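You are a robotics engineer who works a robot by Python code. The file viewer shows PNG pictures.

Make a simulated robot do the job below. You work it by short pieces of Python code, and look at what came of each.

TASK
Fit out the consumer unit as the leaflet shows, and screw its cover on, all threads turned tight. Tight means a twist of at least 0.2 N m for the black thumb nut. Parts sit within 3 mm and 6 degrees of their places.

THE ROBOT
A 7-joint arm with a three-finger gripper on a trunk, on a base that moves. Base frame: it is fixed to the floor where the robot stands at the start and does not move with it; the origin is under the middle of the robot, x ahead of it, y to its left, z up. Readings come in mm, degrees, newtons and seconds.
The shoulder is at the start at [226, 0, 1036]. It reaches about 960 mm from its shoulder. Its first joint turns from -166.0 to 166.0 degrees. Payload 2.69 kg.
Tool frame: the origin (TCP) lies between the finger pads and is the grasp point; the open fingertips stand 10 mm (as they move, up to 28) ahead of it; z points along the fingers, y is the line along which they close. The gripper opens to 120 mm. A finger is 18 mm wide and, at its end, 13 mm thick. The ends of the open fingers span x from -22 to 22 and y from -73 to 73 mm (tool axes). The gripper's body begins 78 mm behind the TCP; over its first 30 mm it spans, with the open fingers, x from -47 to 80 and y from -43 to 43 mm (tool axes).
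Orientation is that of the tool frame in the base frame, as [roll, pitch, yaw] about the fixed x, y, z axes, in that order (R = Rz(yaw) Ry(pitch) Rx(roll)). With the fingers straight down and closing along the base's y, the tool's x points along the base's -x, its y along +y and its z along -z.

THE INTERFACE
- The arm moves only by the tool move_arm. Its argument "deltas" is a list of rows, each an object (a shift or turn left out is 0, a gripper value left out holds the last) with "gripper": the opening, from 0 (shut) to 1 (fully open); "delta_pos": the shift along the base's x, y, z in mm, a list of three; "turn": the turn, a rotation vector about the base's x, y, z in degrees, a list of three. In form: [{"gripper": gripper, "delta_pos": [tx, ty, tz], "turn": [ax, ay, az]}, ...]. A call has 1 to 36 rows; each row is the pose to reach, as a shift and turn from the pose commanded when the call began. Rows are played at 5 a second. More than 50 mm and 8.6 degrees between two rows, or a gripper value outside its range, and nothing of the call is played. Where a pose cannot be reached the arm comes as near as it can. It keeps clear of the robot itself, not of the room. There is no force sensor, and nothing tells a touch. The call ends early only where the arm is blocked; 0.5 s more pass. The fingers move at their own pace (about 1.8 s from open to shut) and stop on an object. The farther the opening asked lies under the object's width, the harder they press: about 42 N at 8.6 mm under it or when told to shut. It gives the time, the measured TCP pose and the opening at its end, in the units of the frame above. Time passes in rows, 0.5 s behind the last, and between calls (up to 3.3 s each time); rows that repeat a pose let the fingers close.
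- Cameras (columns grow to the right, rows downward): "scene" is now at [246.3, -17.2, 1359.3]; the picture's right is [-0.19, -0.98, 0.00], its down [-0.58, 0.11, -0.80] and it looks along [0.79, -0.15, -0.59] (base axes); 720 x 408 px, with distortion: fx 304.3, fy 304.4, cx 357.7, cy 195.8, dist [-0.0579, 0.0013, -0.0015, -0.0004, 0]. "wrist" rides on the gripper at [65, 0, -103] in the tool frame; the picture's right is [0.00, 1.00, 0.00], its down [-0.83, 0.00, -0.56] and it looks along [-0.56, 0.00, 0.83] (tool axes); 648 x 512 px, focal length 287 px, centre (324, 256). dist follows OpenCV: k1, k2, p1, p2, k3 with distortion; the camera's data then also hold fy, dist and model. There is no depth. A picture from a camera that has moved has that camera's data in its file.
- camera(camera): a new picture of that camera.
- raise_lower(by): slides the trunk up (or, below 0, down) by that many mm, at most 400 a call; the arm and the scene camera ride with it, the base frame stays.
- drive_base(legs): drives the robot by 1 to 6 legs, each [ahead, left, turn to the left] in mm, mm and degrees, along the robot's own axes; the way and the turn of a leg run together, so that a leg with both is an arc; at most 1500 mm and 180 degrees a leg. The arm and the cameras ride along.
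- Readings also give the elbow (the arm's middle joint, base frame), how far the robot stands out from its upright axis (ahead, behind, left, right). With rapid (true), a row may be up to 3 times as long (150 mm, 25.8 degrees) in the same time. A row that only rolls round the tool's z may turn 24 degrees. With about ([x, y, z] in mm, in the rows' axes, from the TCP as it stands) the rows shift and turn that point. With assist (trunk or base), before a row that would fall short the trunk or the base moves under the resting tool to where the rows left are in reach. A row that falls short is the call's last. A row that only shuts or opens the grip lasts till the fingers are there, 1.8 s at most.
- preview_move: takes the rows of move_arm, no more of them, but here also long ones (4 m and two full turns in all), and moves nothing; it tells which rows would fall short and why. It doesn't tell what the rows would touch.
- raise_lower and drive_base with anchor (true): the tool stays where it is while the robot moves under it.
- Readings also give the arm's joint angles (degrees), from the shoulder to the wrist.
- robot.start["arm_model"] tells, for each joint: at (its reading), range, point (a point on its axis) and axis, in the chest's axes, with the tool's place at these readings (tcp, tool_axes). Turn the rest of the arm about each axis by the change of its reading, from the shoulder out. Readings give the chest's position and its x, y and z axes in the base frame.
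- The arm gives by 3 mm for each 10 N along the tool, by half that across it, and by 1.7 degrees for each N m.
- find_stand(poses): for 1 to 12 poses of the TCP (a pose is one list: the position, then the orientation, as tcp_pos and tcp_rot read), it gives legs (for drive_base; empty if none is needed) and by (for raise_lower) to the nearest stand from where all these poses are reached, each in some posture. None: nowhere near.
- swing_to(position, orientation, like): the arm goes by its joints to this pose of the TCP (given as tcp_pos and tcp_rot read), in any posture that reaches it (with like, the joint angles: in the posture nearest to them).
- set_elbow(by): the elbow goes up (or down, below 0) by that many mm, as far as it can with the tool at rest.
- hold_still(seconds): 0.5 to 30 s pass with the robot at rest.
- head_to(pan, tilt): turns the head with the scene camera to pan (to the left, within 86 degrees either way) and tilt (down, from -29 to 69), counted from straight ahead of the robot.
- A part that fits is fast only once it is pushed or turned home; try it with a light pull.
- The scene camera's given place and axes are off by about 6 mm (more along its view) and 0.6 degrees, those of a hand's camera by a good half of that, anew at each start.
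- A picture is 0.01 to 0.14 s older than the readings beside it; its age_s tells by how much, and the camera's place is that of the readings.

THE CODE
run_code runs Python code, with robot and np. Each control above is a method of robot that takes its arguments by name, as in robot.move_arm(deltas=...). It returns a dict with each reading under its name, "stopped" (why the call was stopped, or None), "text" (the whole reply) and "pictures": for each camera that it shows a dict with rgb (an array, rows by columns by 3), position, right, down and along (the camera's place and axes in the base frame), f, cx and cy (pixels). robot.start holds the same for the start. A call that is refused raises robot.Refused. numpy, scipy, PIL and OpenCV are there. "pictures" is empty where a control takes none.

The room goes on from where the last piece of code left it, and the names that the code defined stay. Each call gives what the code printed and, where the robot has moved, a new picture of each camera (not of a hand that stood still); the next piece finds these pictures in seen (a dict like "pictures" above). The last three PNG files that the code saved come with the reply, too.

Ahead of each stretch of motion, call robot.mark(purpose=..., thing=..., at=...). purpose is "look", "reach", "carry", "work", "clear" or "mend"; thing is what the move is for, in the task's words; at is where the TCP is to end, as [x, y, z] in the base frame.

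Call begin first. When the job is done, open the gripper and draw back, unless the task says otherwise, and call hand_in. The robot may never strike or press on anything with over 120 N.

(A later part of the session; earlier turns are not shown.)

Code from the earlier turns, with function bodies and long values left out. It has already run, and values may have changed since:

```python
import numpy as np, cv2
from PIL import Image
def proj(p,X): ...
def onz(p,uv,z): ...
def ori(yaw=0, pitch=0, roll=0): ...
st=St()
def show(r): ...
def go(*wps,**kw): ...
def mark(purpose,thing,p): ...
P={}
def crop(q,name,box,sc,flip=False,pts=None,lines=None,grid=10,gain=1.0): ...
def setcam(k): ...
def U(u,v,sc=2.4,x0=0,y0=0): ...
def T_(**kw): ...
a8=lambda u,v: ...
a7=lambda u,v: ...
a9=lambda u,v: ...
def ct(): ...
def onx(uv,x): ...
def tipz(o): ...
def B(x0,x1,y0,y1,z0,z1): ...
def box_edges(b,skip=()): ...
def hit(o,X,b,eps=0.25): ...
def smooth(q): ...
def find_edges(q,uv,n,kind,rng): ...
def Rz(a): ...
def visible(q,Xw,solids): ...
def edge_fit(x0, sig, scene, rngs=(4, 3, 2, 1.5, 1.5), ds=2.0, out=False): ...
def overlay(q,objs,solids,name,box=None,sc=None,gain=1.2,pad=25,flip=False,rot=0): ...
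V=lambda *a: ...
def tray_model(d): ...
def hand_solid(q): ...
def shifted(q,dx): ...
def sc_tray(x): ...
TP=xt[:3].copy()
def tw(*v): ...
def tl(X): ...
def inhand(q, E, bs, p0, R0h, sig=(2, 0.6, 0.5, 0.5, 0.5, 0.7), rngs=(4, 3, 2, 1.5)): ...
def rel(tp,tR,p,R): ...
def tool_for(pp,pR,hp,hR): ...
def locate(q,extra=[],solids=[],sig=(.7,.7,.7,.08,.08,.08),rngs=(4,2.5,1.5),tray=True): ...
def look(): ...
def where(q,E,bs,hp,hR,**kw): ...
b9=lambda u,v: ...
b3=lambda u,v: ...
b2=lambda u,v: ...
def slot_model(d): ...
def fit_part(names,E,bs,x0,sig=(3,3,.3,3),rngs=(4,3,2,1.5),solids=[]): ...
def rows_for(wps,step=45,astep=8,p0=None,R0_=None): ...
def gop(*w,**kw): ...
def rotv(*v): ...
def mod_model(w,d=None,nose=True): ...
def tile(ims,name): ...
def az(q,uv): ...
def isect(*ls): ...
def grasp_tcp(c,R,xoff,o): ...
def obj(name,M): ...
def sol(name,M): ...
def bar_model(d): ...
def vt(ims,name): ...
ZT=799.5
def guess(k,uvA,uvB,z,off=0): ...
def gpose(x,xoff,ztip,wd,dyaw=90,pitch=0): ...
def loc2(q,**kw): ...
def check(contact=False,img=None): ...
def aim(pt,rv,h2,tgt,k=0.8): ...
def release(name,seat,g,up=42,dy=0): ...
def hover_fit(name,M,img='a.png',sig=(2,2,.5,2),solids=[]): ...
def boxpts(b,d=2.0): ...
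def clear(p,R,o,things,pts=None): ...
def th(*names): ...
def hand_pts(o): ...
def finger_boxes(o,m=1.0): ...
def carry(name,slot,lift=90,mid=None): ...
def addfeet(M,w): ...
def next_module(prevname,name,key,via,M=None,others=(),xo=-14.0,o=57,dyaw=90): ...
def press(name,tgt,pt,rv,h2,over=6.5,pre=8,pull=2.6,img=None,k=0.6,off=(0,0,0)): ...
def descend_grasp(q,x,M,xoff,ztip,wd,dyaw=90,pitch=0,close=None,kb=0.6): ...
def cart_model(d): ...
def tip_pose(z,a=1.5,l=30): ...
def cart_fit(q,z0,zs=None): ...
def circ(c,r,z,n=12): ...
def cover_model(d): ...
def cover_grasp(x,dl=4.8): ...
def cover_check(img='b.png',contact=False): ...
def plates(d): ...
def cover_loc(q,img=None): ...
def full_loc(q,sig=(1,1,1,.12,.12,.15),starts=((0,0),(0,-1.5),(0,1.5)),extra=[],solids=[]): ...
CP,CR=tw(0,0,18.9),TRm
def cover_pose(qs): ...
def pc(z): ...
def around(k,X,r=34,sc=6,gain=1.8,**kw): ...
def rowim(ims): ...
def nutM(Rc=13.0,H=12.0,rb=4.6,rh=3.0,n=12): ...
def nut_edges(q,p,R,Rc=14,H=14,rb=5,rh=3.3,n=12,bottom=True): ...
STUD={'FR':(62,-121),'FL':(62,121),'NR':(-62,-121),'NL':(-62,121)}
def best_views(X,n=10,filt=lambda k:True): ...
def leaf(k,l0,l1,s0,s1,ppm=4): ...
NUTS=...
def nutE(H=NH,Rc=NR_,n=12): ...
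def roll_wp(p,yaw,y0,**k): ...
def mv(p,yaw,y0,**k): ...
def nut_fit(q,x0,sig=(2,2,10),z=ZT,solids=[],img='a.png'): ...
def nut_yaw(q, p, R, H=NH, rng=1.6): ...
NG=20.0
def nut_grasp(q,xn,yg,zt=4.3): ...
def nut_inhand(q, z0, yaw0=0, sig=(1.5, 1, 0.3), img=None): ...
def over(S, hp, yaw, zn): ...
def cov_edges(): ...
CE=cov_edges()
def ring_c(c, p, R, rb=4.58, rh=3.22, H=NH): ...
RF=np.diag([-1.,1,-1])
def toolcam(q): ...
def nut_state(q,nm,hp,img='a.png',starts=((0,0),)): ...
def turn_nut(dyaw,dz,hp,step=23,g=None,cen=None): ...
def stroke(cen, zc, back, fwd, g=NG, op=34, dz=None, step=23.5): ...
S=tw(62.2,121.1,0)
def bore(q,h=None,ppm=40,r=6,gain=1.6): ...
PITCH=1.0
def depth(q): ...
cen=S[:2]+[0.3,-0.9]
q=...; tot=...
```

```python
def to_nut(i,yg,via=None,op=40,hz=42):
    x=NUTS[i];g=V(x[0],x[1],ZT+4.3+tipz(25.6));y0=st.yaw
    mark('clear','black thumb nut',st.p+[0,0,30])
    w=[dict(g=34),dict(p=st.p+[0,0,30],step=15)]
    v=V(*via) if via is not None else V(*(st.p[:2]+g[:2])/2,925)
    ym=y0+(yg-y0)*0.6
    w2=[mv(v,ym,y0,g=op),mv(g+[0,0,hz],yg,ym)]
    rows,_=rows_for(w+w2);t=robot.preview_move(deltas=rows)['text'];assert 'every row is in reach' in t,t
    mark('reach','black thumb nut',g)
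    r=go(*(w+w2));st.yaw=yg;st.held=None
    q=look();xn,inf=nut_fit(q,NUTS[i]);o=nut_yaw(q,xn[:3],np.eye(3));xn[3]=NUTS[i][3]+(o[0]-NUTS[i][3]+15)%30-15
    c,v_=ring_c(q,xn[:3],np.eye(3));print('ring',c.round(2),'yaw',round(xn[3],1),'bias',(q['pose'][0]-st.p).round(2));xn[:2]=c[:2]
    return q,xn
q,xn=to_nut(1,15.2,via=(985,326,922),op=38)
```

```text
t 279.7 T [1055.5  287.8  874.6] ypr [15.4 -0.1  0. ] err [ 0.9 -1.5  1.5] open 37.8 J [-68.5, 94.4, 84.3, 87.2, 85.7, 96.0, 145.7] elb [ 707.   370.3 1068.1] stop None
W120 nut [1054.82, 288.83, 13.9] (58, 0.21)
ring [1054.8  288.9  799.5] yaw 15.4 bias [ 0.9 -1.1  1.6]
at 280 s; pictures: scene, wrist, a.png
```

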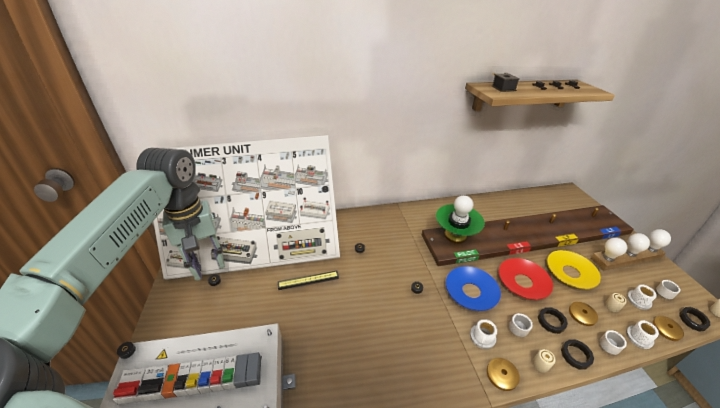

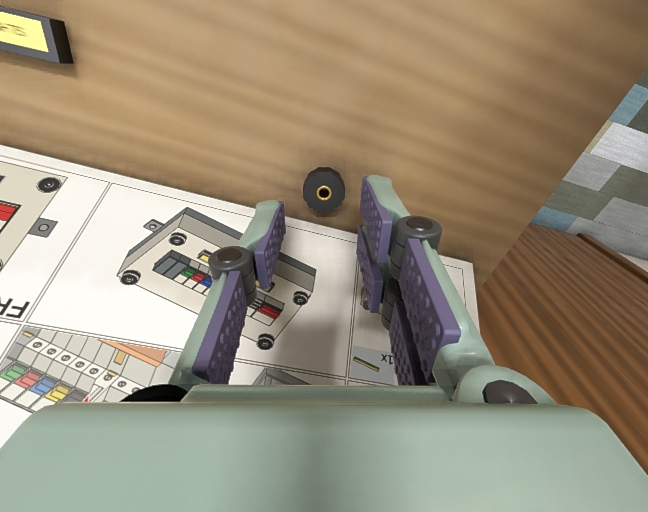

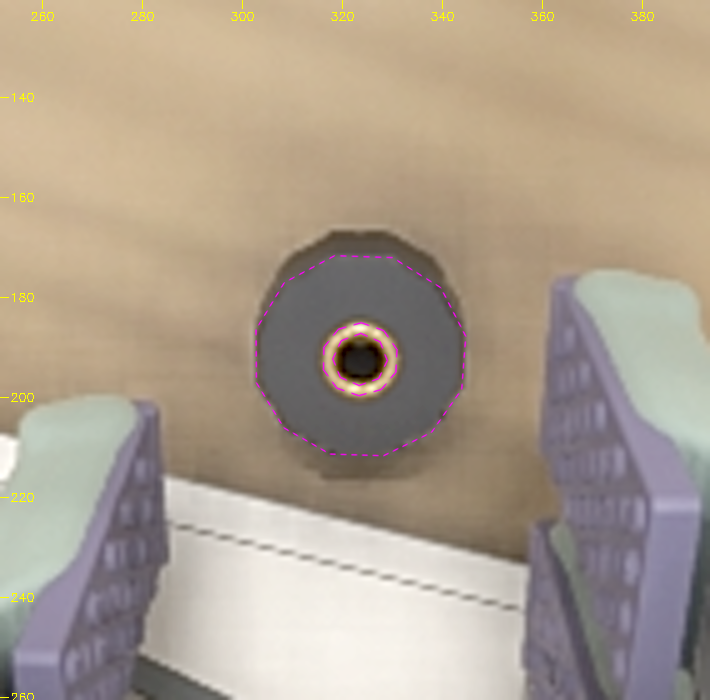

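```python
print(onz(q,(320,221.5),ZT))
q=nut_grasp(q,xn,15.3)
def nut_hp(q,z0):
    c=toolcam(q);h,v=ring_c(c,V(0,0,z0),RF);o=nut_yaw(c,h,RF);ph=(o[0]+15)%30-15;print('in hand',h.round(2).tolist(),'phase',round(ph,1),'r',o[2].round(2).tolist());return h,ph
hp,ph=nut_hp(q,q['pose'][0][2]-ZT);print(q['pose'][0]-st.p)
```

```text
[1081.6  293.7  799.5]
t 282.4 T [1055.4  289.1  831.4] ypr [15.5 -0.  -0.1] err [ 1.2 -0.6  1.1] open 24.7 J [-69.1, 91.4, 87.3, 88.2, 88.6, 92.7, 145.4] elb [ 703.2  372.3 1049.4] stop None
W121 in hand [0.4, 0.07, 31.74] phase 0.2 r [12.96, -0.37, -0.0]
[1.2 0.4 1. ]
at 282 s; pictures: scene, wrist
```

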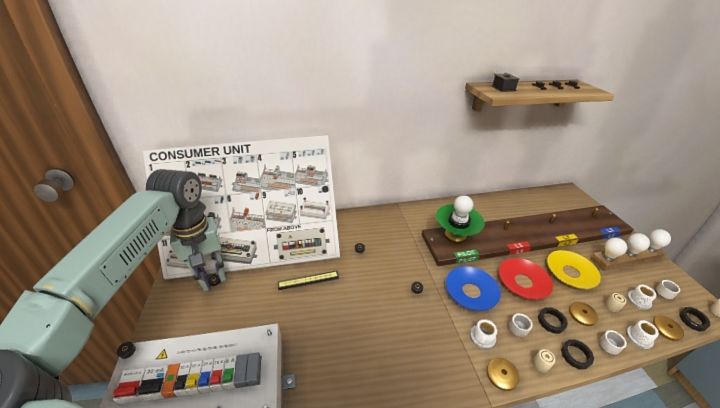

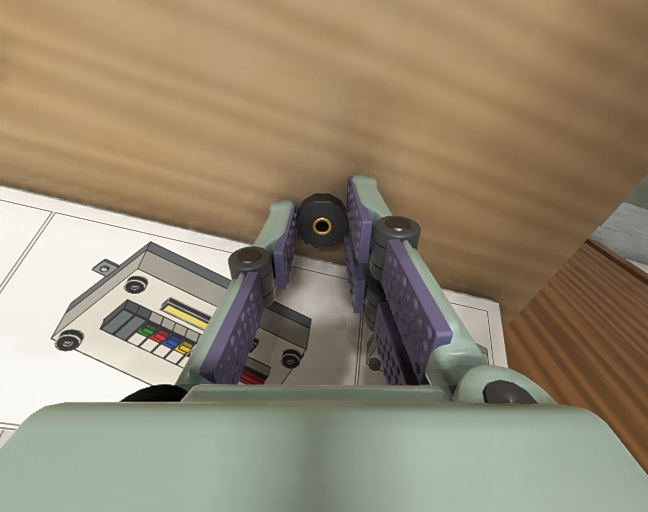

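```python
def to_stud(nm,hp,y1,via,f=0.3):
    S=tw(STUD[nm][0]+.2,STUD[nm][1]+.1,0);y0=st.yaw;ym=y0+(y1-y0)*f
    mark('carry','black thumb nut',over(S,hp,y1,63))
    r=gop(dict(p=st.p+[0,0,30],step=15),mv(via,ym,y0),mv(over(S,hp,y1,74.2+40),y1,ym));st.yaw=y1
    print(r["joints allow a turn about the tool's z of"])
    q=look();h,ph=nut_hp(q,hp[2]);st.held=(h,RF,[B(-13,13,-13,13,0,14)])
    s_=full_loc(q,extra=[(CP,CR,CE)],starts=((0,0),(0,1.5),(0,-1.5),(1.5,0),(-1.5,0)));p,R=q['pose']
    X=S+[0,0,74.2];print('stud px',proj(q,X).round(1),'in tool',(R.T@(X-p)).round(2),'nut',h.round(2))
    crop(q,'a.png',(290,165,355,245),13,gain=1.0,pts=list(proj(q,[X,S+[0,0,61]])));overlay(*s_,'b.png',box=(0,0,648,400),sc=2)
    return q,h,S
q,hp,S=to_stud('NL',hp,286,(985,322,935))
```

```text
Traceback (most recent call last):
  File "code130", line 11, in <module>
    q,hp,S=to_stud('NL',hp,286,(985,322,935))
           ~~~~~~~^^^^^^^^^^^^^^^^^^^^^^^^^^^
  File "code130", line 4, in to_stud
    r=gop(dict(p=st.p+[0,0,30],step=15),mv(via,ym,y0),mv(over(S,hp,y1,74.2+40),y1,ym));st.yaw=y1
  File "code38", line 23, in gop
    if 'every row is in reach' not in t: raise RuntimeError(t)
                                         ^^^^^^^^^^^^^^^^^^^^^
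RuntimeError: would fall short: row 34 (row 34: the arm would meet the robot's body; short by 9.0 mm and 7.0 degrees; another posture of the arm reaches the last pose; with assist the robot looks for a place from which the rows are in reach)
at 282 s; pictures: scene, wrist
```

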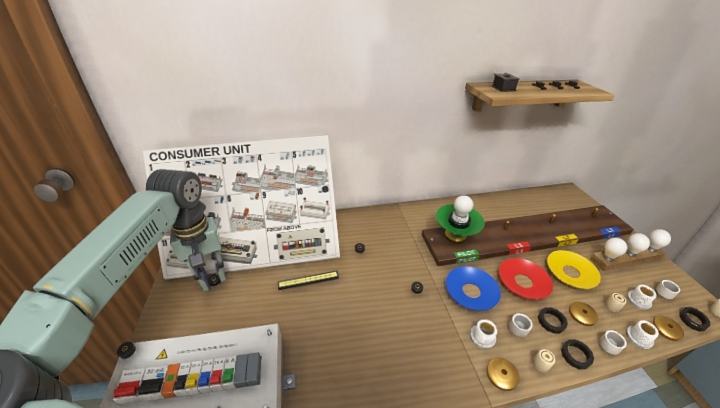

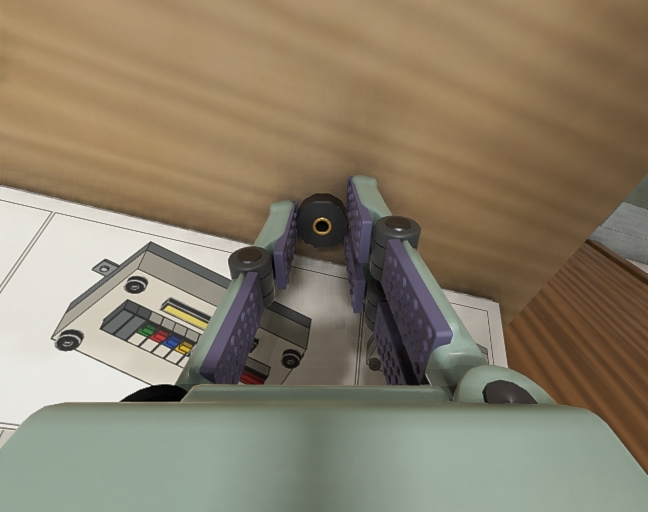

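```python
S=tw(STUD['NL'][0]+.2,STUD['NL'][1]+.1,0)
def pv(*w):
    rows,_=rows_for(w);t=robot.preview_move(deltas=rows[:36])['text'];return len(rows),t[:150]
def mvl(p,yaw,y0,astep=30): return dict(p=np.array(p,float),R=ori(yaw),via=[0,0,yaw-y0],astep=astep,step=80)
for y1 in (260,270,280,290):
    y0=st.yaw;ym=y0+(y1-y0)*.3
    print(y1,pv(dict(p=st.p+[0,0,30],step=15),mv((985,322,935),ym,y0),mv(over(S,hp,y1,114),y1,ym)))
for y1,y2,y3 in ((270,-10,290),(270,-20,300),(270,-30,300),(270,-10,310),(270,-10,320)):
    y0=st.yaw;ym=y0+(y1-y0)*.3
    print(y1,y2,y3,pv(dict(p=st.p+[0,0,30]),mvl((985,322,935),ym,y0),mvl(over(S,hp,y1,114),y1,ym),mvl(over(S,hp,y1,63),y1,y1),mvl(over(S,hp,y1,63),y2,y1),mvl(over(S,hp,y1,63),y3,y2)))
```

```text
260 (32, 'every row is in reach')
270 (34, 'every row is in reach')
280 (35, "would fall short: row 34 (row 34: the arm would meet the robot's body; short by 7.0 mm and 5.0 degrees; another posture of the arm reaches the last po")
290 (35, "would fall short: row 34 (row 34: the arm would meet the robot's body; short by 10.0 mm and 7.0 degrees; another posture of the arm reaches the last p")
270 -10 290 (31, "would fall short: row 10, 21, 22 (row 10: the arm would meet the robot's body; short by 19.0 mm and 13.0 degrees; another posture of the arm reaches t")
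270 -20 300 (32, "would fall short: row 10, 21, 22 (row 10: the arm would meet the robot's body; short by 19.0 mm and 13.0 degrees; another posture of the arm reaches t")
270 -30 300 (32, "would fall short: row 10, 21, 22 (row 10: the arm would meet the robot's body; short by 19.0 mm and 13.0 degrees; another posture of the arm reaches t")
270 -10 310 (32, "would fall short: row 10, 21, 22 (row 10: the arm would meet the robot's body; short by 19.0 mm and 13.0 degrees; another posture of the arm reaches t")
270 -10 320 (32, "would fall short: row 10, 21, 22 (row 10: the arm would meet the robot's body; short by 19.0 mm and 13.0 degrees; another posture of the arm reaches t")
at 282 s; pictures: scene, wrist
```

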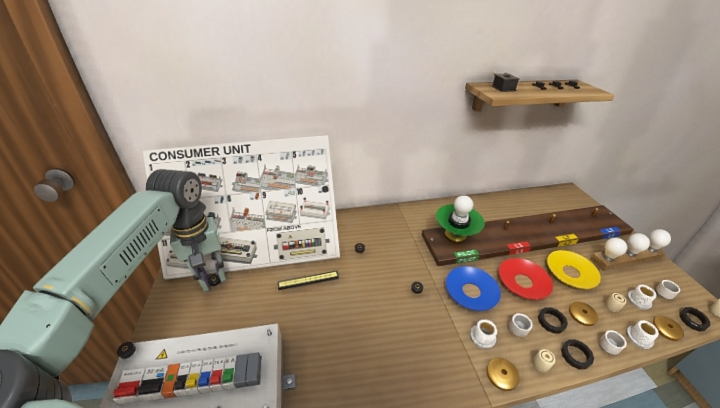

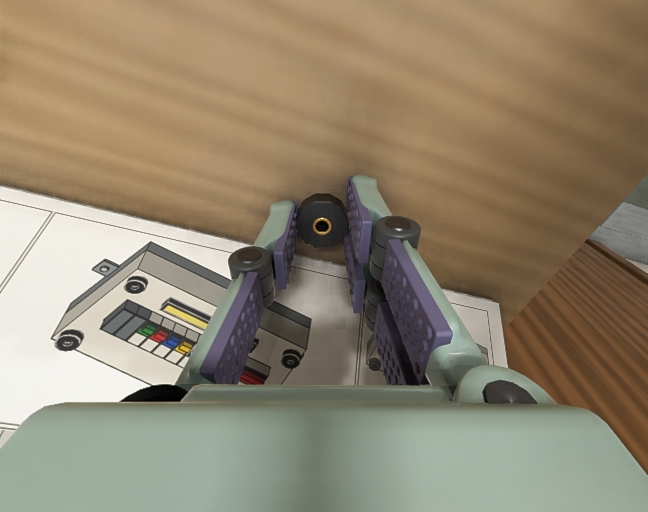

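```python
mark('carry','black thumb nut',over(S,hp,286,63))
r=robot.set_elbow(by=110);st.r=r;show(r)
for y1 in (280,290,300,310):
    y0=st.yaw;ym=y0+(y1-y0)*.3
    print(y1,pv(dict(p=st.p+[0,0,30],step=15),mv((985,322,935),ym,y0),mv(over(S,hp,y1,114),y1,ym)))
for y1,y2,y3 in ((280,-10,290),(280,-20,300),(280,-30,300),(280,-10,310),(280,-10,320)):
    y0=st.yaw;ym=y0+(y1-y0)*.3
    print(y1,y2,y3,pv(dict(p=st.p+[0,0,30]),mvl((985,322,935),ym,y0),mvl(over(S,hp,y1,114),y1,ym),mvl(over(S,hp,y1,63),y1,y1),mvl(over(S,hp,y1,63),y2,y1),mvl(over(S,hp,y1,63),y3,y2)))
```

```text
t 283.5 T [1055.3  289.1  831.4] ypr [15.5 -0.1 -0.1] err [ 1.1 -0.6  1.1] open 24.7 J [-66.6, 110.4, 107.8, 88.2, 68.0, 74.0, 149.4] elb [ 708.6  348.4 1152.8] stop None
280 (35, "would fall short: row 34 (row 34: the arm would meet the robot's body; short by 7.0 mm and 5.0 degrees; another posture of the arm reaches the last po")
290 (35, "would fall short: row 34 (row 34: the arm would meet the robot's body; short by 6.0 mm and 5.0 degrees; another posture of the arm reaches the last po")
300 (37, "would fall short: row 36 (row 36: the arm would meet the robot's body; short by 3.0 mm and 3.0 degrees; another posture of the arm reaches the last po")
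310 (38, 'every row is in reach')
280 -10 290 (32, "would fall short: row 11, 22, 23 (row 11: the arm would meet the robot's body; short by 18.0 mm and 13.0 degrees; another posture of the arm reaches t")
280 -20 300 (33, "would fall short: row 11, 22, 23 (row 11: the arm would meet the robot's body; short by 18.0 mm and 13.0 degrees; another posture of the arm reaches t")
280 -30 300 (34, "would fall short: row 11, 22, 23, 24 (row 11: the arm would meet the robot's body; short by 18.0 mm and 13.0 degrees; another posture of the arm reach")
280 -10 310 (33, "would fall short: row 11, 22, 23 (row 11: the arm would meet the robot's body; short by 18.0 mm and 13.0 degrees; another posture of the arm reaches t")
280 -10 320 (33, "would fall short: row 11, 22, 23 (row 11: the arm would meet the robot's body; short by 18.0 mm and 13.0 degrees; another posture of the arm reaches t")
at 284 s; pictures: scene, wrist
```

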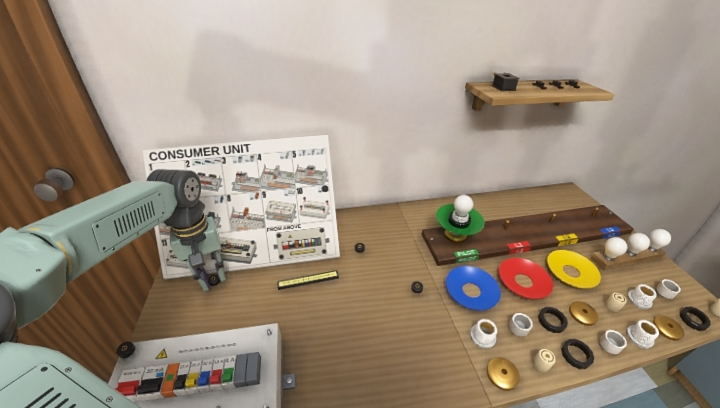

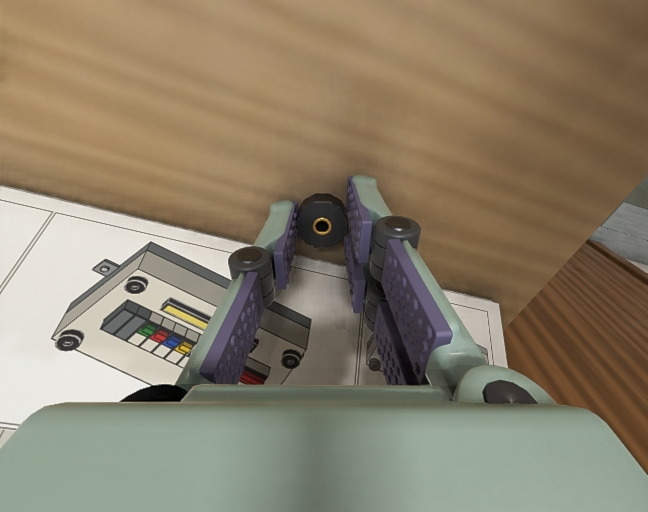

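```python
def big(k,s=1.3): 
    im=cv2.resize(np.ascontiguousarray(P[k]['rgb']),None,fx=s,fy=s,interpolation=cv2.INTER_CUBIC);cv2.putText(im,k,(5,20),0,0.7,(255,0,0),2);return im
vt([rowim([big('S0'),big('S1')]),rowim([big('W0'),big('W1')])],'a.png')
vt([rowim([big('W103'),big('W93')]),rowim([big('W88'),big('W2')])],'b.png')
for k in ('S0','S1','W0','W1'): print(k,P[k]['position'].round(0),P[k]['along'].round(2))
q=P['W103']
for u in ((92,85),(97,170),(112,245),(30,395),(112,18)): print(u,onz(q,u,0).round(0),onz(q,u,ZT).round(0))
```

```text
S0 [ 242.   47. 1359.] [ 0.8  0.1 -0.6]
S1 [ 450.   72. 1358.] [ 0.8 -0.1 -0.6]
W0 [ 377. -183. 1196.] [ 0.5  0.1 -0.8]
W1 [ 519. -185. 1196.] [ 0.6  0.  -0.8]
(92, 85) [162. 191.   0.] [684. 390. 800.]
(97, 170) [140. -97.   0.] [678. 321. 800.]
(112, 245) [ 157. -430.    0.] [682. 241. 800.]
(30, 395) [ -488. -1824.     0.] [527. -95. 800.]
(112, 18) [241. 385.   0.] [703. 437. 800.]
at 284 s; pictures: a.png, b.png
```

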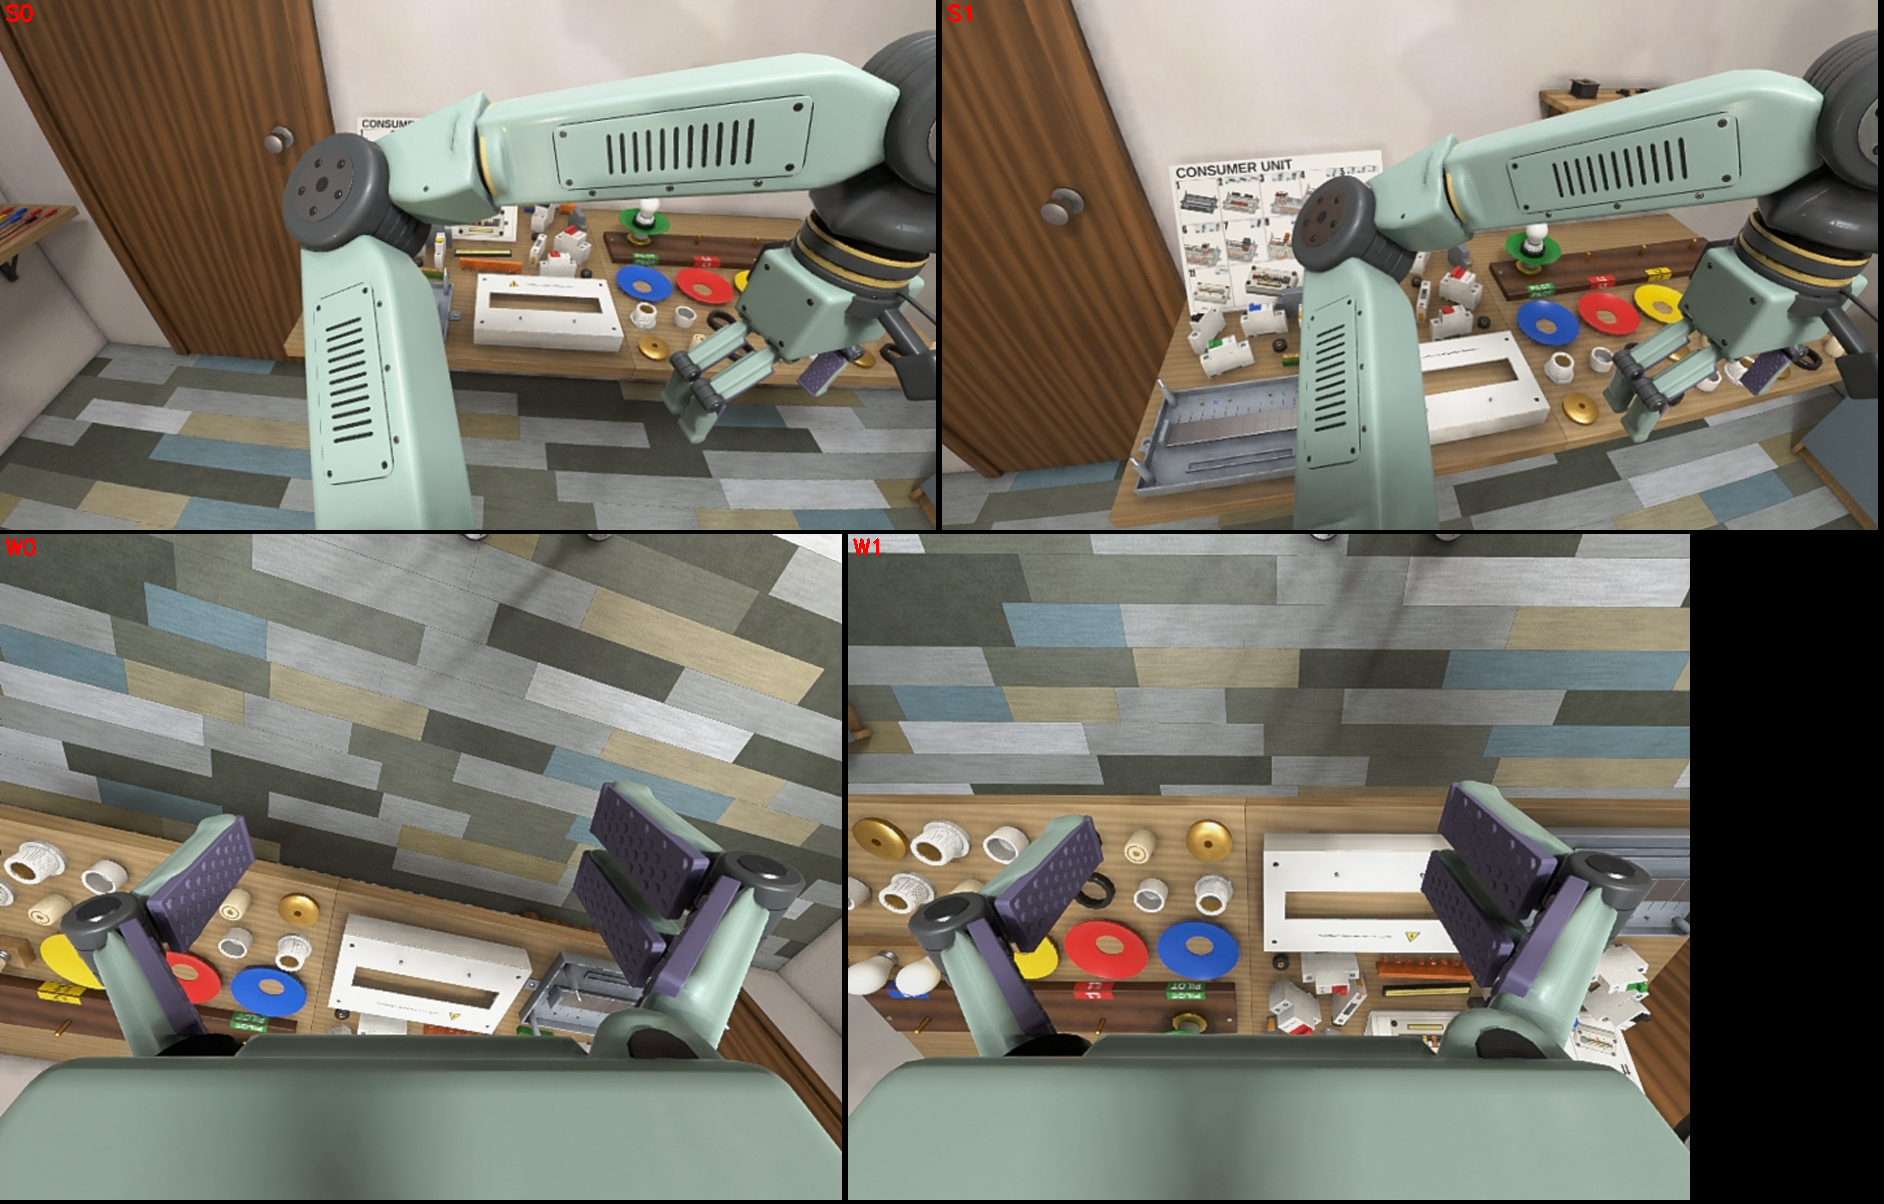

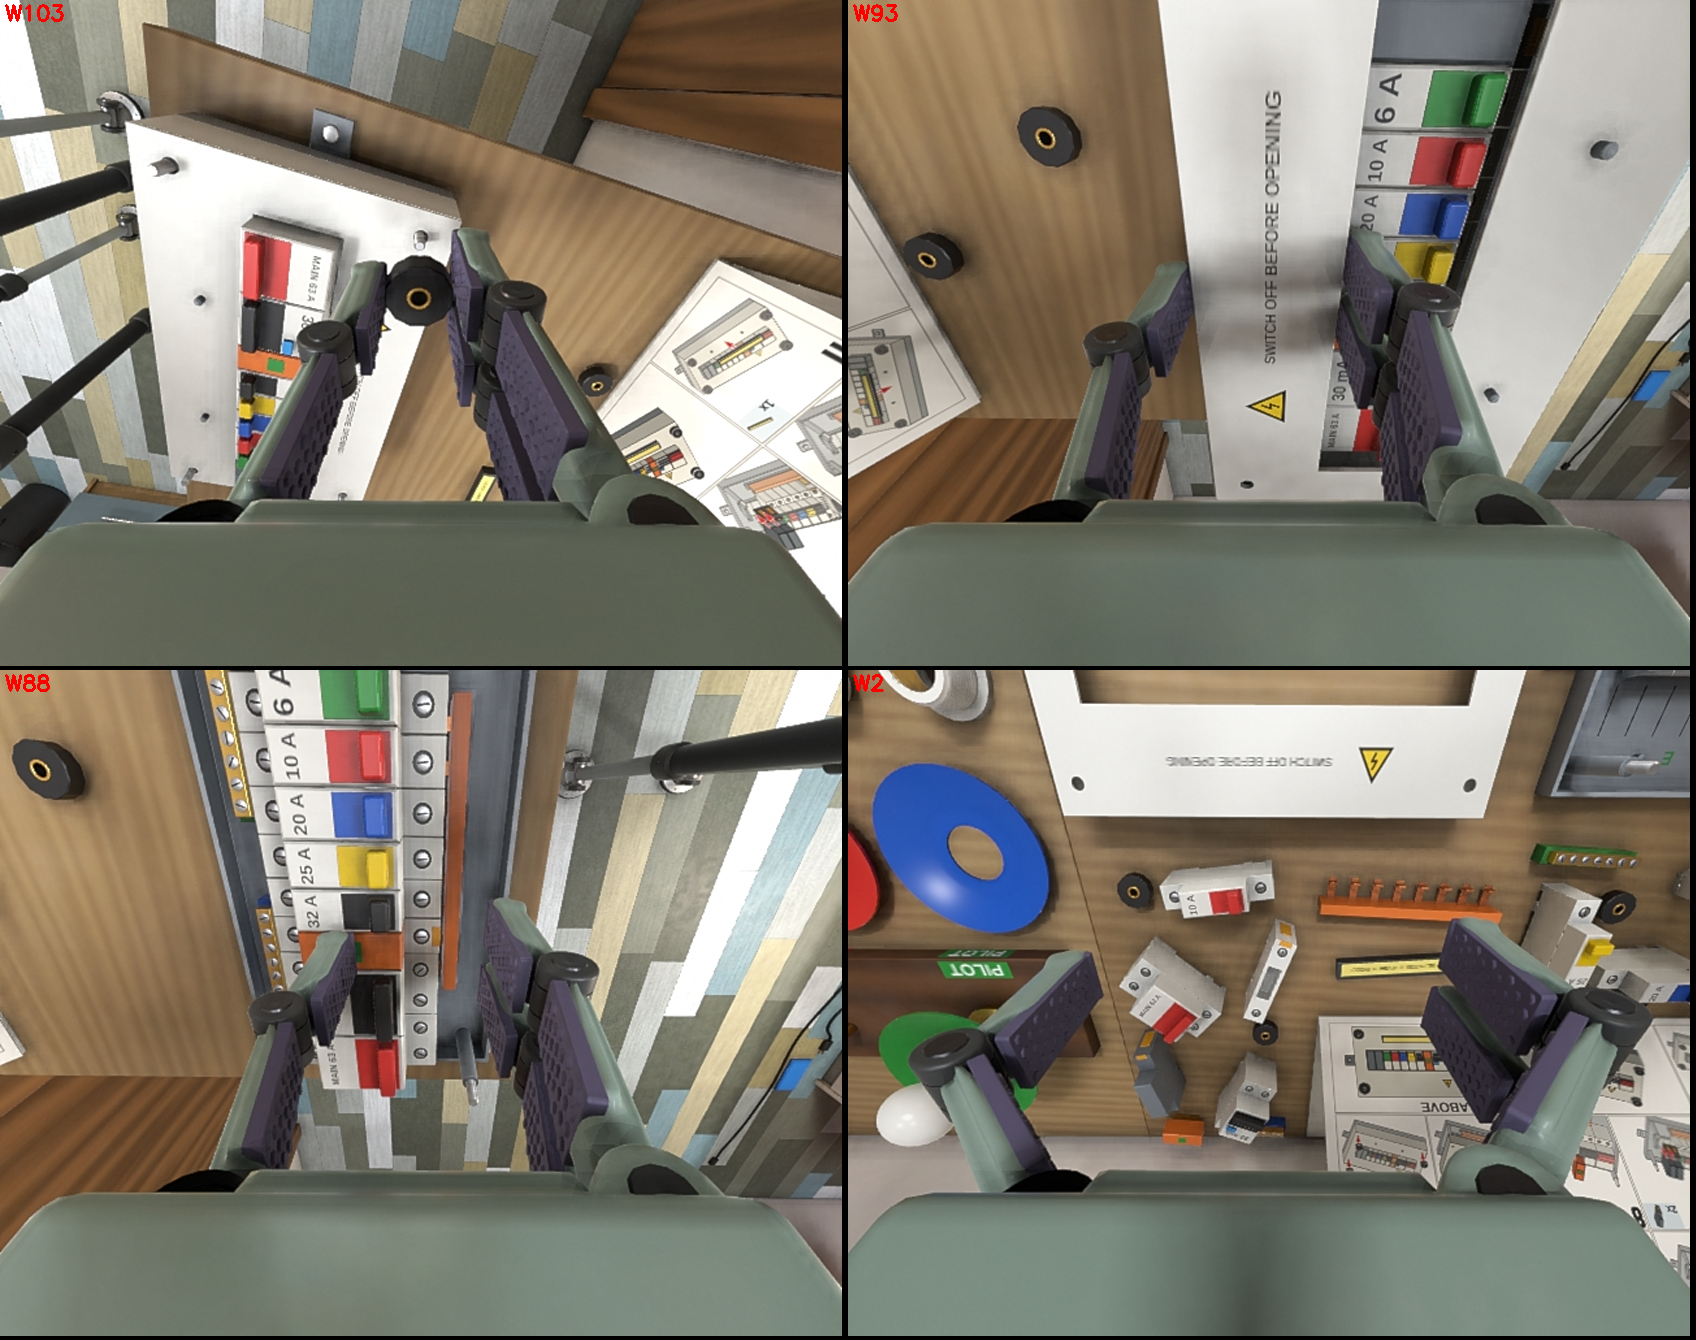

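```python
import re
def fails(w):
    rows,poses=rows_for(w);assert len(rows)<=36,len(rows);t=robot.preview_move(deltas=rows)['text']
    if 'every row' in t: return [],t
    m=re.search(r'would fall short: row ([\d, ]+)',t);return [int(a) for a in m.group(1).replace(' ','').strip(',').split(',')],t
def span(p):
    out=[]
    for sg in (-1,1):
        w=[dict(p=st.p+[0,0,60],step=80),dict(p=p,R=ori(150),via=[0,0,150-st.yaw],astep=20,step=80)]
        n0=len(rows_for(w)[0]);w+=[dict(R=ori(150+sg*220),via=[0,0,sg*220],astep=10)]
        try: f,t=fails(w)
        except AssertionError as e: out.append(str(e)[:40]);continue
        out.append(150+sg*10*(f[0]-n0-1) if f else 150+sg*220)
    return out
SH=V(543,48,0)
for nm,sh in (('NL',(543,48)),('NL',(463,-12)),('NL',(443,48)),('NL',(480,-130)),('FL',(543,48)),('FR',(480,-130)),('NR',(480,-130)),('FR',(500,-280)),('NR',(500,-280)),('NR',(440,-130))):
    p=tw(*STUD[nm],63+31)-V(*sh,0)+SH
    print(nm,sh,round(float(np.linalg.norm((p-SH)[:2]))),span(p))
print(onz(P['S1'],(656,344),0),onz(P['S1'],(715,400),0),onz(P['W1'],(15,155),0))
```

```text
NL (543, 48) 394 [0, 350]
NL (463, -12) 488 [10, 360]
NL (443, 48) 453 [0, 350]
NL (480, -130) 581 [30, 370]
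FL (543, 48) 470 [0, 350]
FR (480, -130) 476 [-10, 340]
NR (480, -130) 381 [-10, 340]
FR (500, -280) 563 [10, 360]
NR (500, -280) 490 [20, 360]
NR (440, -130) 410 [-10, 340]
[  820.4 -1443.1     0. ] [  536.3 -1485.3     0. ] [  827.9 -1438.6     0. ]
at 284 s; pictures: scene, wrist
```

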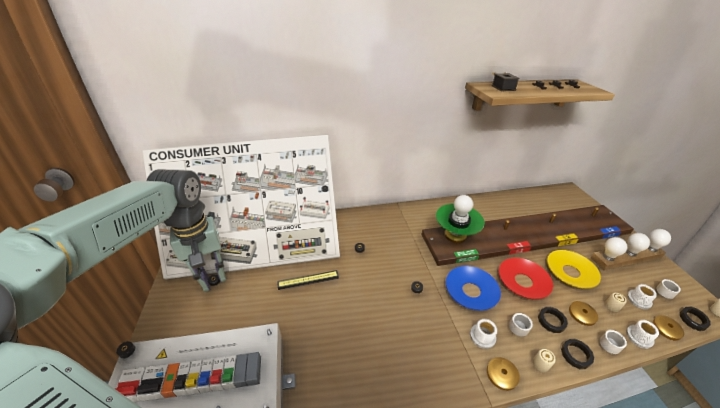

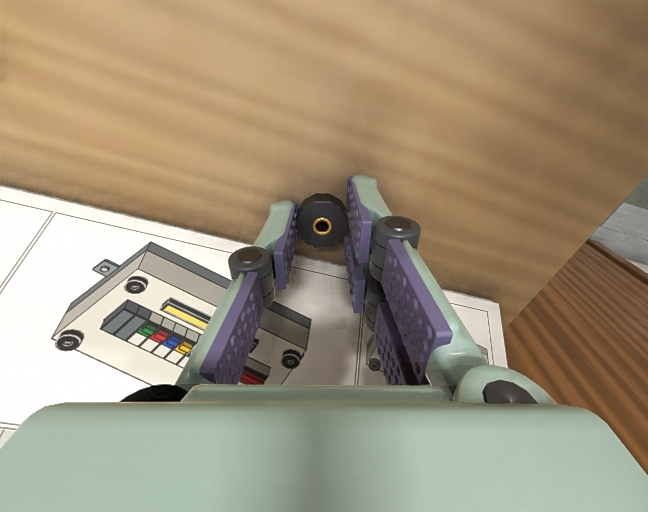

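```python
q,hp,S=to_stud('NL',hp,268,(985,322,935))
```

```text
t 292.1 T [743.4 387.9 945.8] ypr [-92.2  -0.1   0.2] err [ 0.1  0.5 -0.3] open 24.7 J [-119.6, 95.7, 70.1, 120.5, 74.6, 103.9, -91.6] elb [ 395.2  378.6 1085.5] stop None
[260.0, 0.0]
W122 in hand [0.17, 0.01, 31.74] phase -0.2 r [12.9, -0.46, 0.13]
loc-cmd [0.01, 0.6, -0.33] rot [0.02, -0.08, -0.07] (82, 0.18) [0.27, 0.18, 0.33]
stud px [[322.1 187.3]] in tool [-0.2 -0.  71.4] nut [ 0.2  0.  31.7]
at 292 s; pictures: scene, wrist, a.png, b.png
```

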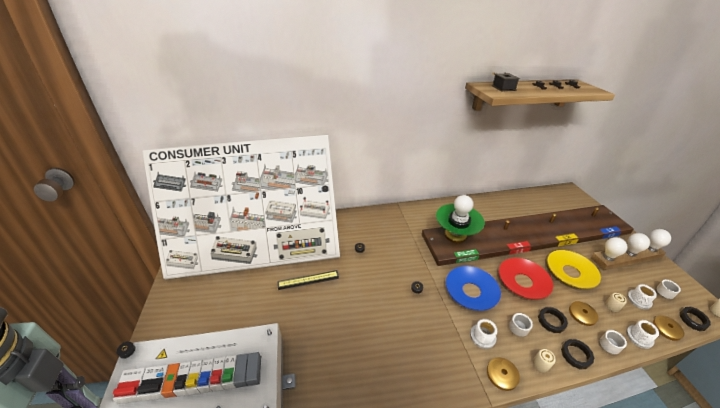

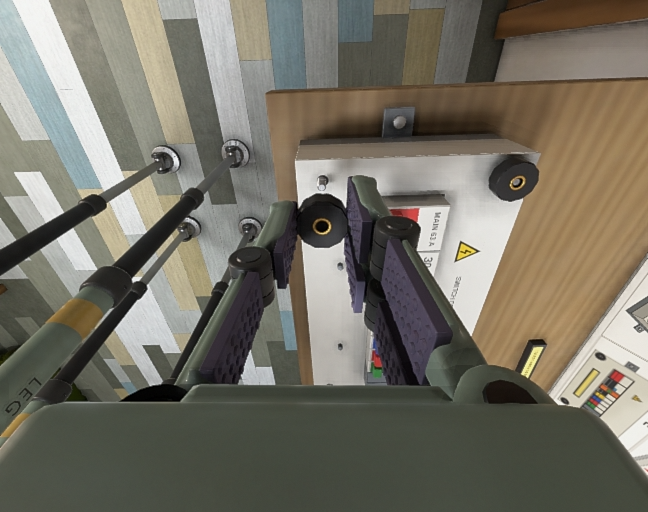

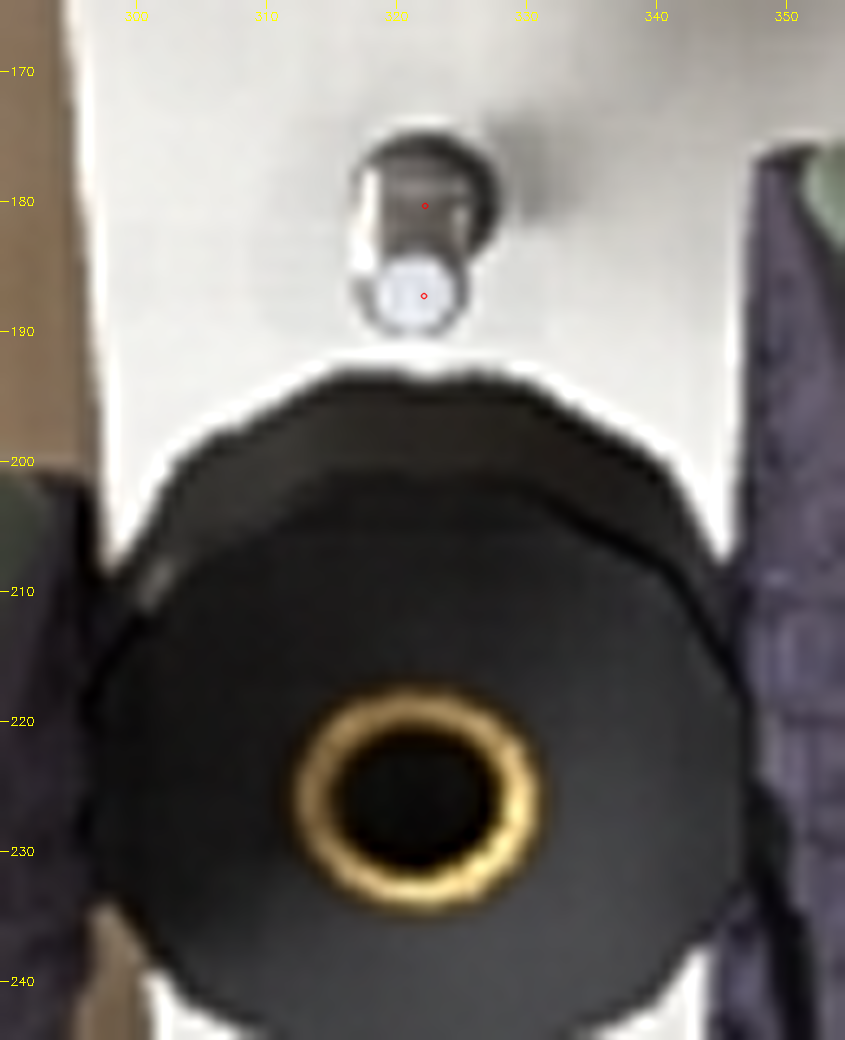

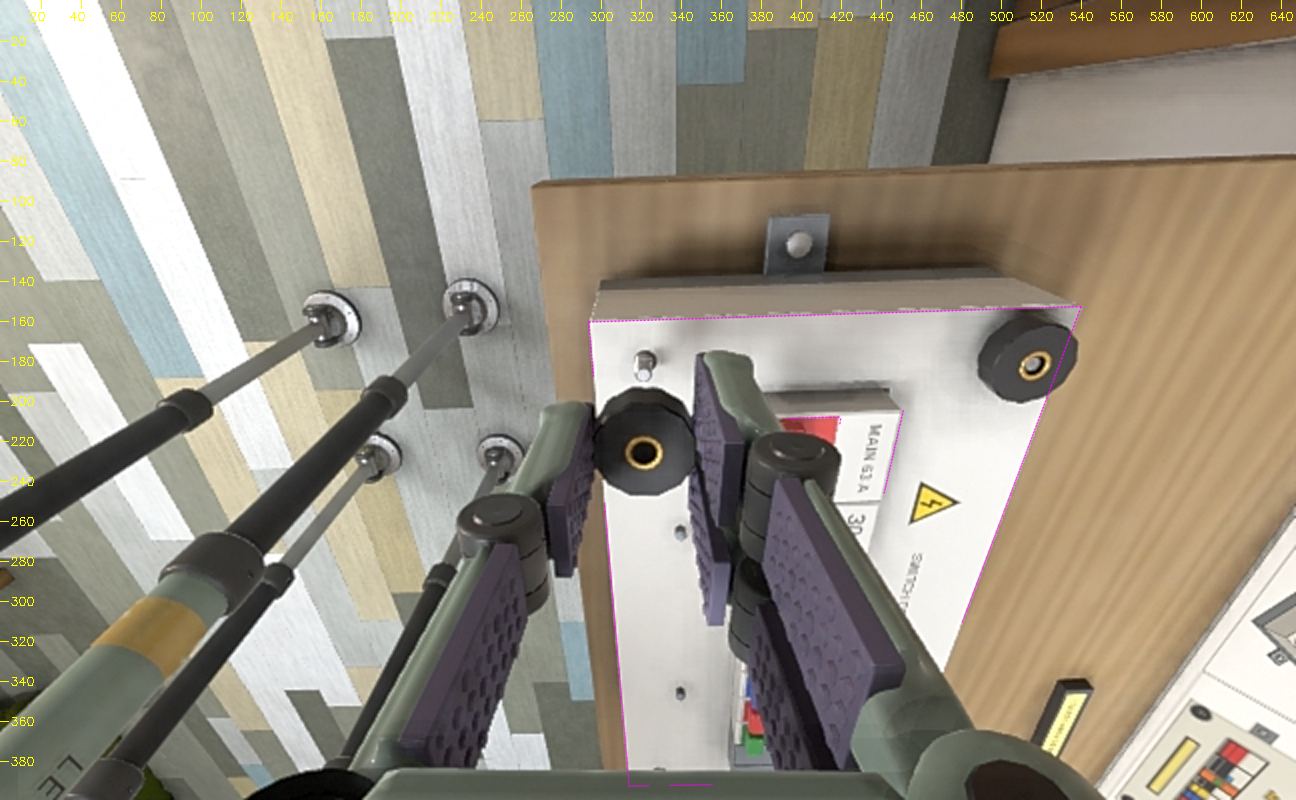

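```python
def seat_nut(q,hp,S,px,nm):
    p,R=q['pose'];X=onz(q,px,TP[2]+74.2);t=R.T@(X-p);d=R@V(t[0]-hp[0],t[1]-hp[1],0);print('stud',tl(X).round(2),'corr',d.round(2))
    zc=TP[2]+63.0+hp[2]
    p1=st.p+V(d[0],d[1],0)
    go(dict(p=V(p1[0],p1[1],zc+20),step=16),dict(p=V(p1[0],p1[1],zc),step=5))
    q=look();h,ph=nut_state(q,nm,hp,starts=((0,0),(0,1.5),(0,-1.5),(1.5,0),(-1.5,0)));return q,h
q,h=seat_nut(q,hp,S,(321.2,187.3),'NL')
```

```text
stud [-62.4 121.1  74.2] corr [-0.6 -0.4 -0. ]
t 293.6 T [742.8 387.8 897.9] ypr [-92.2  -0.2   0.2] err [0.1 0.7 3. ] open 24.7 J [-119.6, 88.6, 73.9, 123.4, 82.2, 104.2, -92.4] elb [ 393.9  378.8 1039.1] stop None
W123 loc-cmd [-0.15, 0.35, 2.38] rot [0.14, -0.07, -0.06] (61, 0.16) [0.2, 0.14, 0.29]

 ring in tool [0.16, 0.07, 31.74] nut phase in hand -0.2 amp 0.19 r 12.69 | nut(tray) [-62.55, 120.9, 65.38] | z by axis 65.9 side 0.76 | tool yaw lag -0.06 nut world phase 27.7
at 294 s; pictures: scene, wrist, a.png
```

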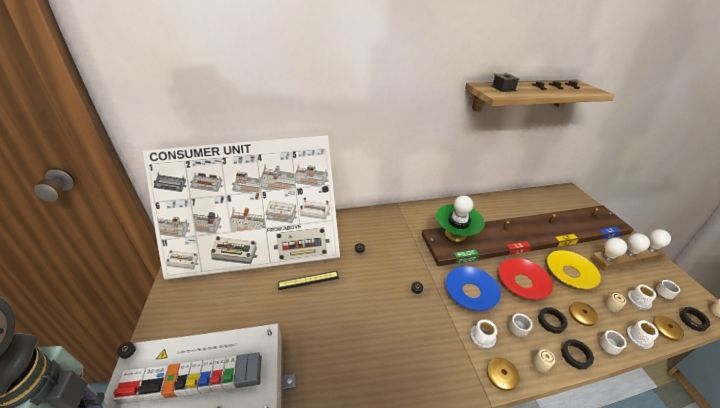

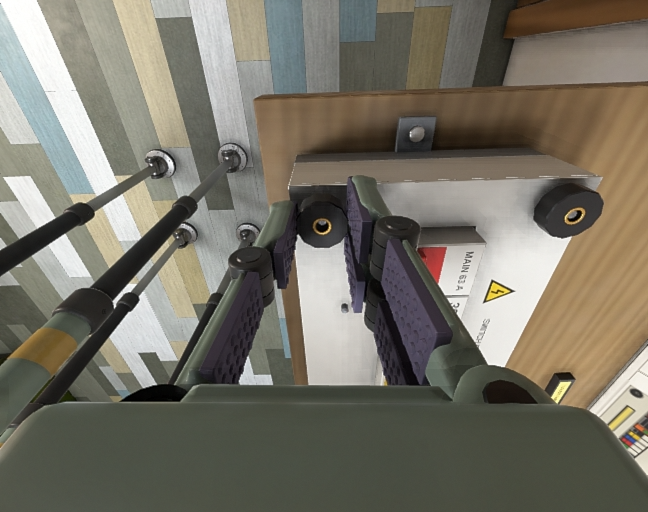

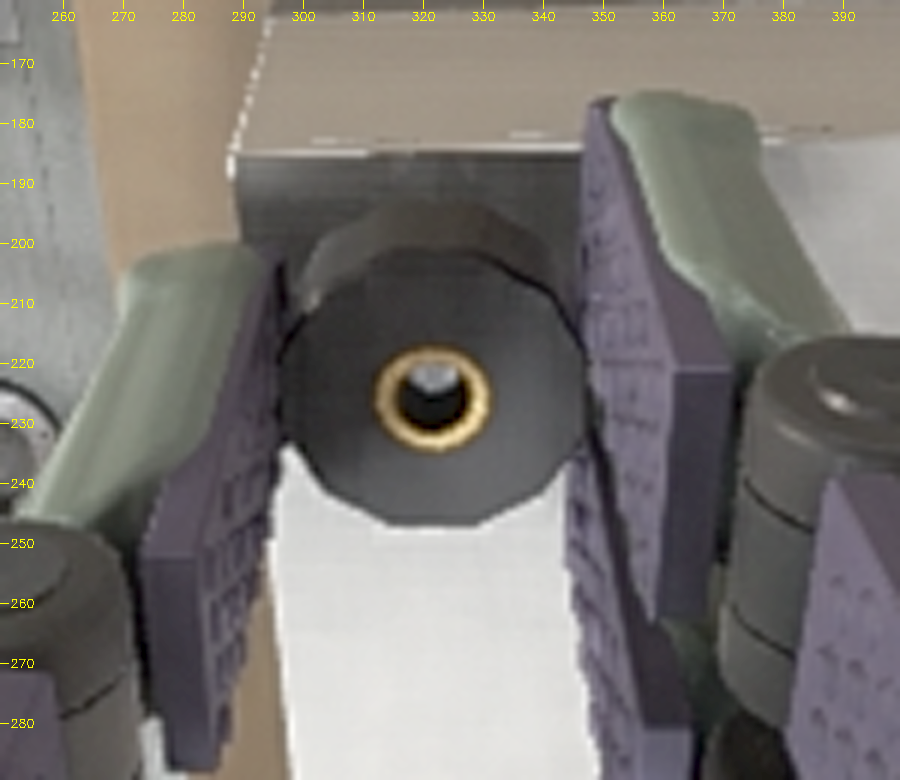

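```python
J7=lambda: st.r['joint angles'][6]
mark('work','black thumb nut',st.p)
fw=166-J7()
while fails([dict(R=ori(st.yaw-fw),via=[0,0,-fw],astep=23)])[0]: fw-=10
r=turn_nut(-fw,-0.3,V(0,0,0));tot=fw
ST5=((0,0),(0,1.5),(0,-1.5))
q=look();h,ph=nut_state(q,'NL',hp,starts=ST5);depth(q);print(tot,st.yaw)
def stroke_w(cen,zc,back,fwd,g=NG,op=34,step=23.7):
    p=V(cen[0],cen[1],zc);y0=st.yaw;dz=-PITCH*fwd/360
    return [dict(p=V(st.p[0],st.p[1],zc)),dict(g=op),dict(p=p,R=ori(y0+back),via=[0,0,back],astep=step),dict(g=g),dict(p=p+[0,0,dz],R=ori(y0+back-fwd),via=[0,0,-fwd],astep=step)]
for b in (330,300,270): print(b,fails(stroke_w(st.p[:2],896.5,b,b)))
```

```text
t 296.5 T [744.2 387.4 897.1] ypr [9.5 0.3 0.1] err [1.5 0.4 2.5] open 24.7 J [-119.2, 87.0, 73.0, 123.5, 83.2, 105.5, 165.8] elb [ 393.2  379.4 1030.1] stop None
rows 12 [0.0, -20.0]
W124 loc-cmd [-0.5, 0.1, 3.74] rot [0.18, -0.21, 0.14] (200, 0.34) [0.15, 0.17, 0.2]

 ring in tool [0.11, 0.12, 31.74] nut phase in hand -1.4 amp 0.23 r 12.71 | nut(tray) [-63.03, 120.61, 66.44] | z by axis 63.93 side 0.32 | tool yaw lag 0.14 nut world phase 8.3
bore edge 0.35 contrast 26 -> nut z 64.43
258.4 9.600000000000023
330 ([], 'every row is in reach')
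300 ([], 'every row is in reach')
270 ([], 'every row is in reach')
at 296 s; pictures: scene, wrist, a.png
```

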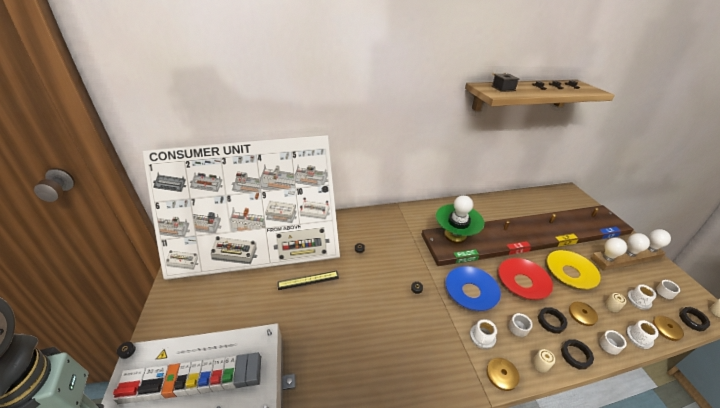

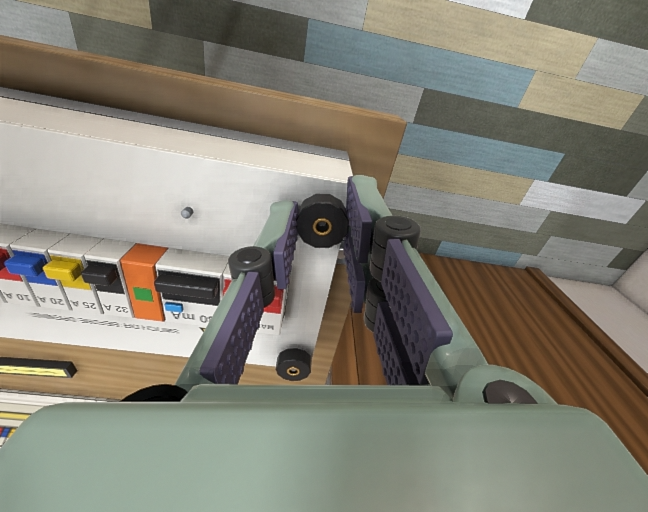

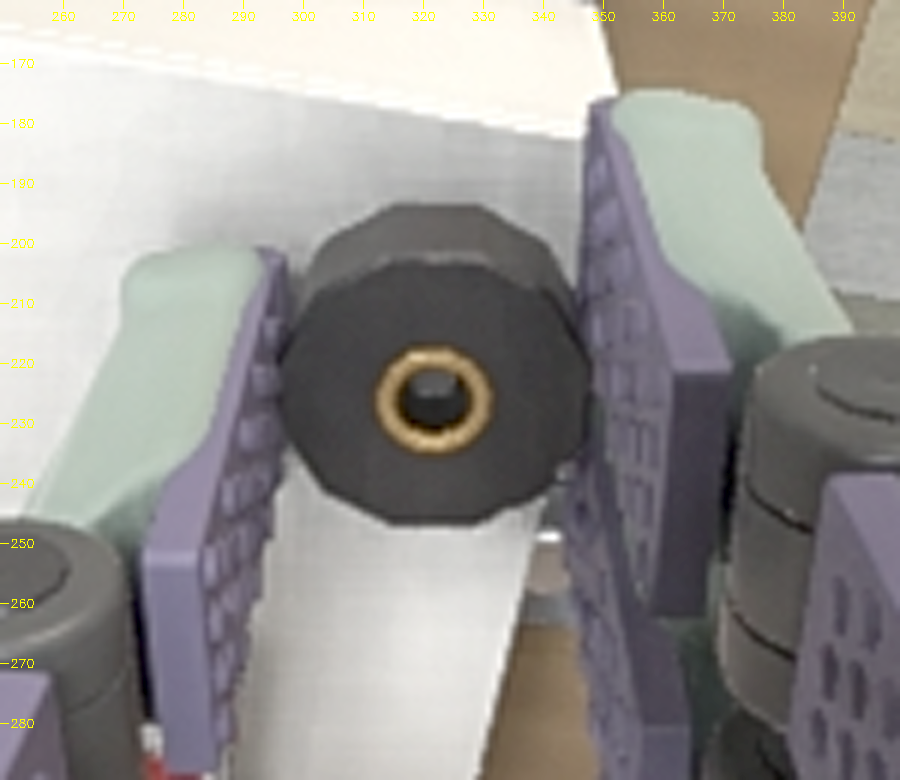

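```python
cen=st.p[:2].copy()
mark('work','black thumb nut',V(*cen,895.1))
r=stroke(cen,896.0,329.5,329.5,step=23.7);tot+=329.5
q=look();h,ph=nut_state(q,'NL',V(0,0,31.2),starts=ST5);depth(q);print(tot,st.yaw)
```

```text
t 304.5 T [743.4 386.9 895.5] ypr [ 9.5 -0.  -0.1] err [ 0.7 -0.1  0.4] open 24.7 J [-119.2, 86.8, 73.2, 123.4, 83.2, 105.6, 165.9] elb [ 395.1  380.6 1029.2] stop None
[0.0, -30.0]
W125 loc-cmd [0.64, 0.48, -0.35] rot [-0.07, 0.07, -0.07] (196, 0.24) [0.14, 0.16, 0.18]

 ring in tool [-0.91, 0.14, 31.2] nut phase in hand -0.3 amp 0.19 r 12.82 | nut(tray) [-61.04, 121.03, 63.33] | z by axis 64.73 side 0.17 | tool yaw lag -0.07 nut world phase 9.3
bore edge -0.03 contrast 28 -> nut z 63.75
587.9 9.600000000000023
at 305 s; pictures: scene, wrist, a.png
```

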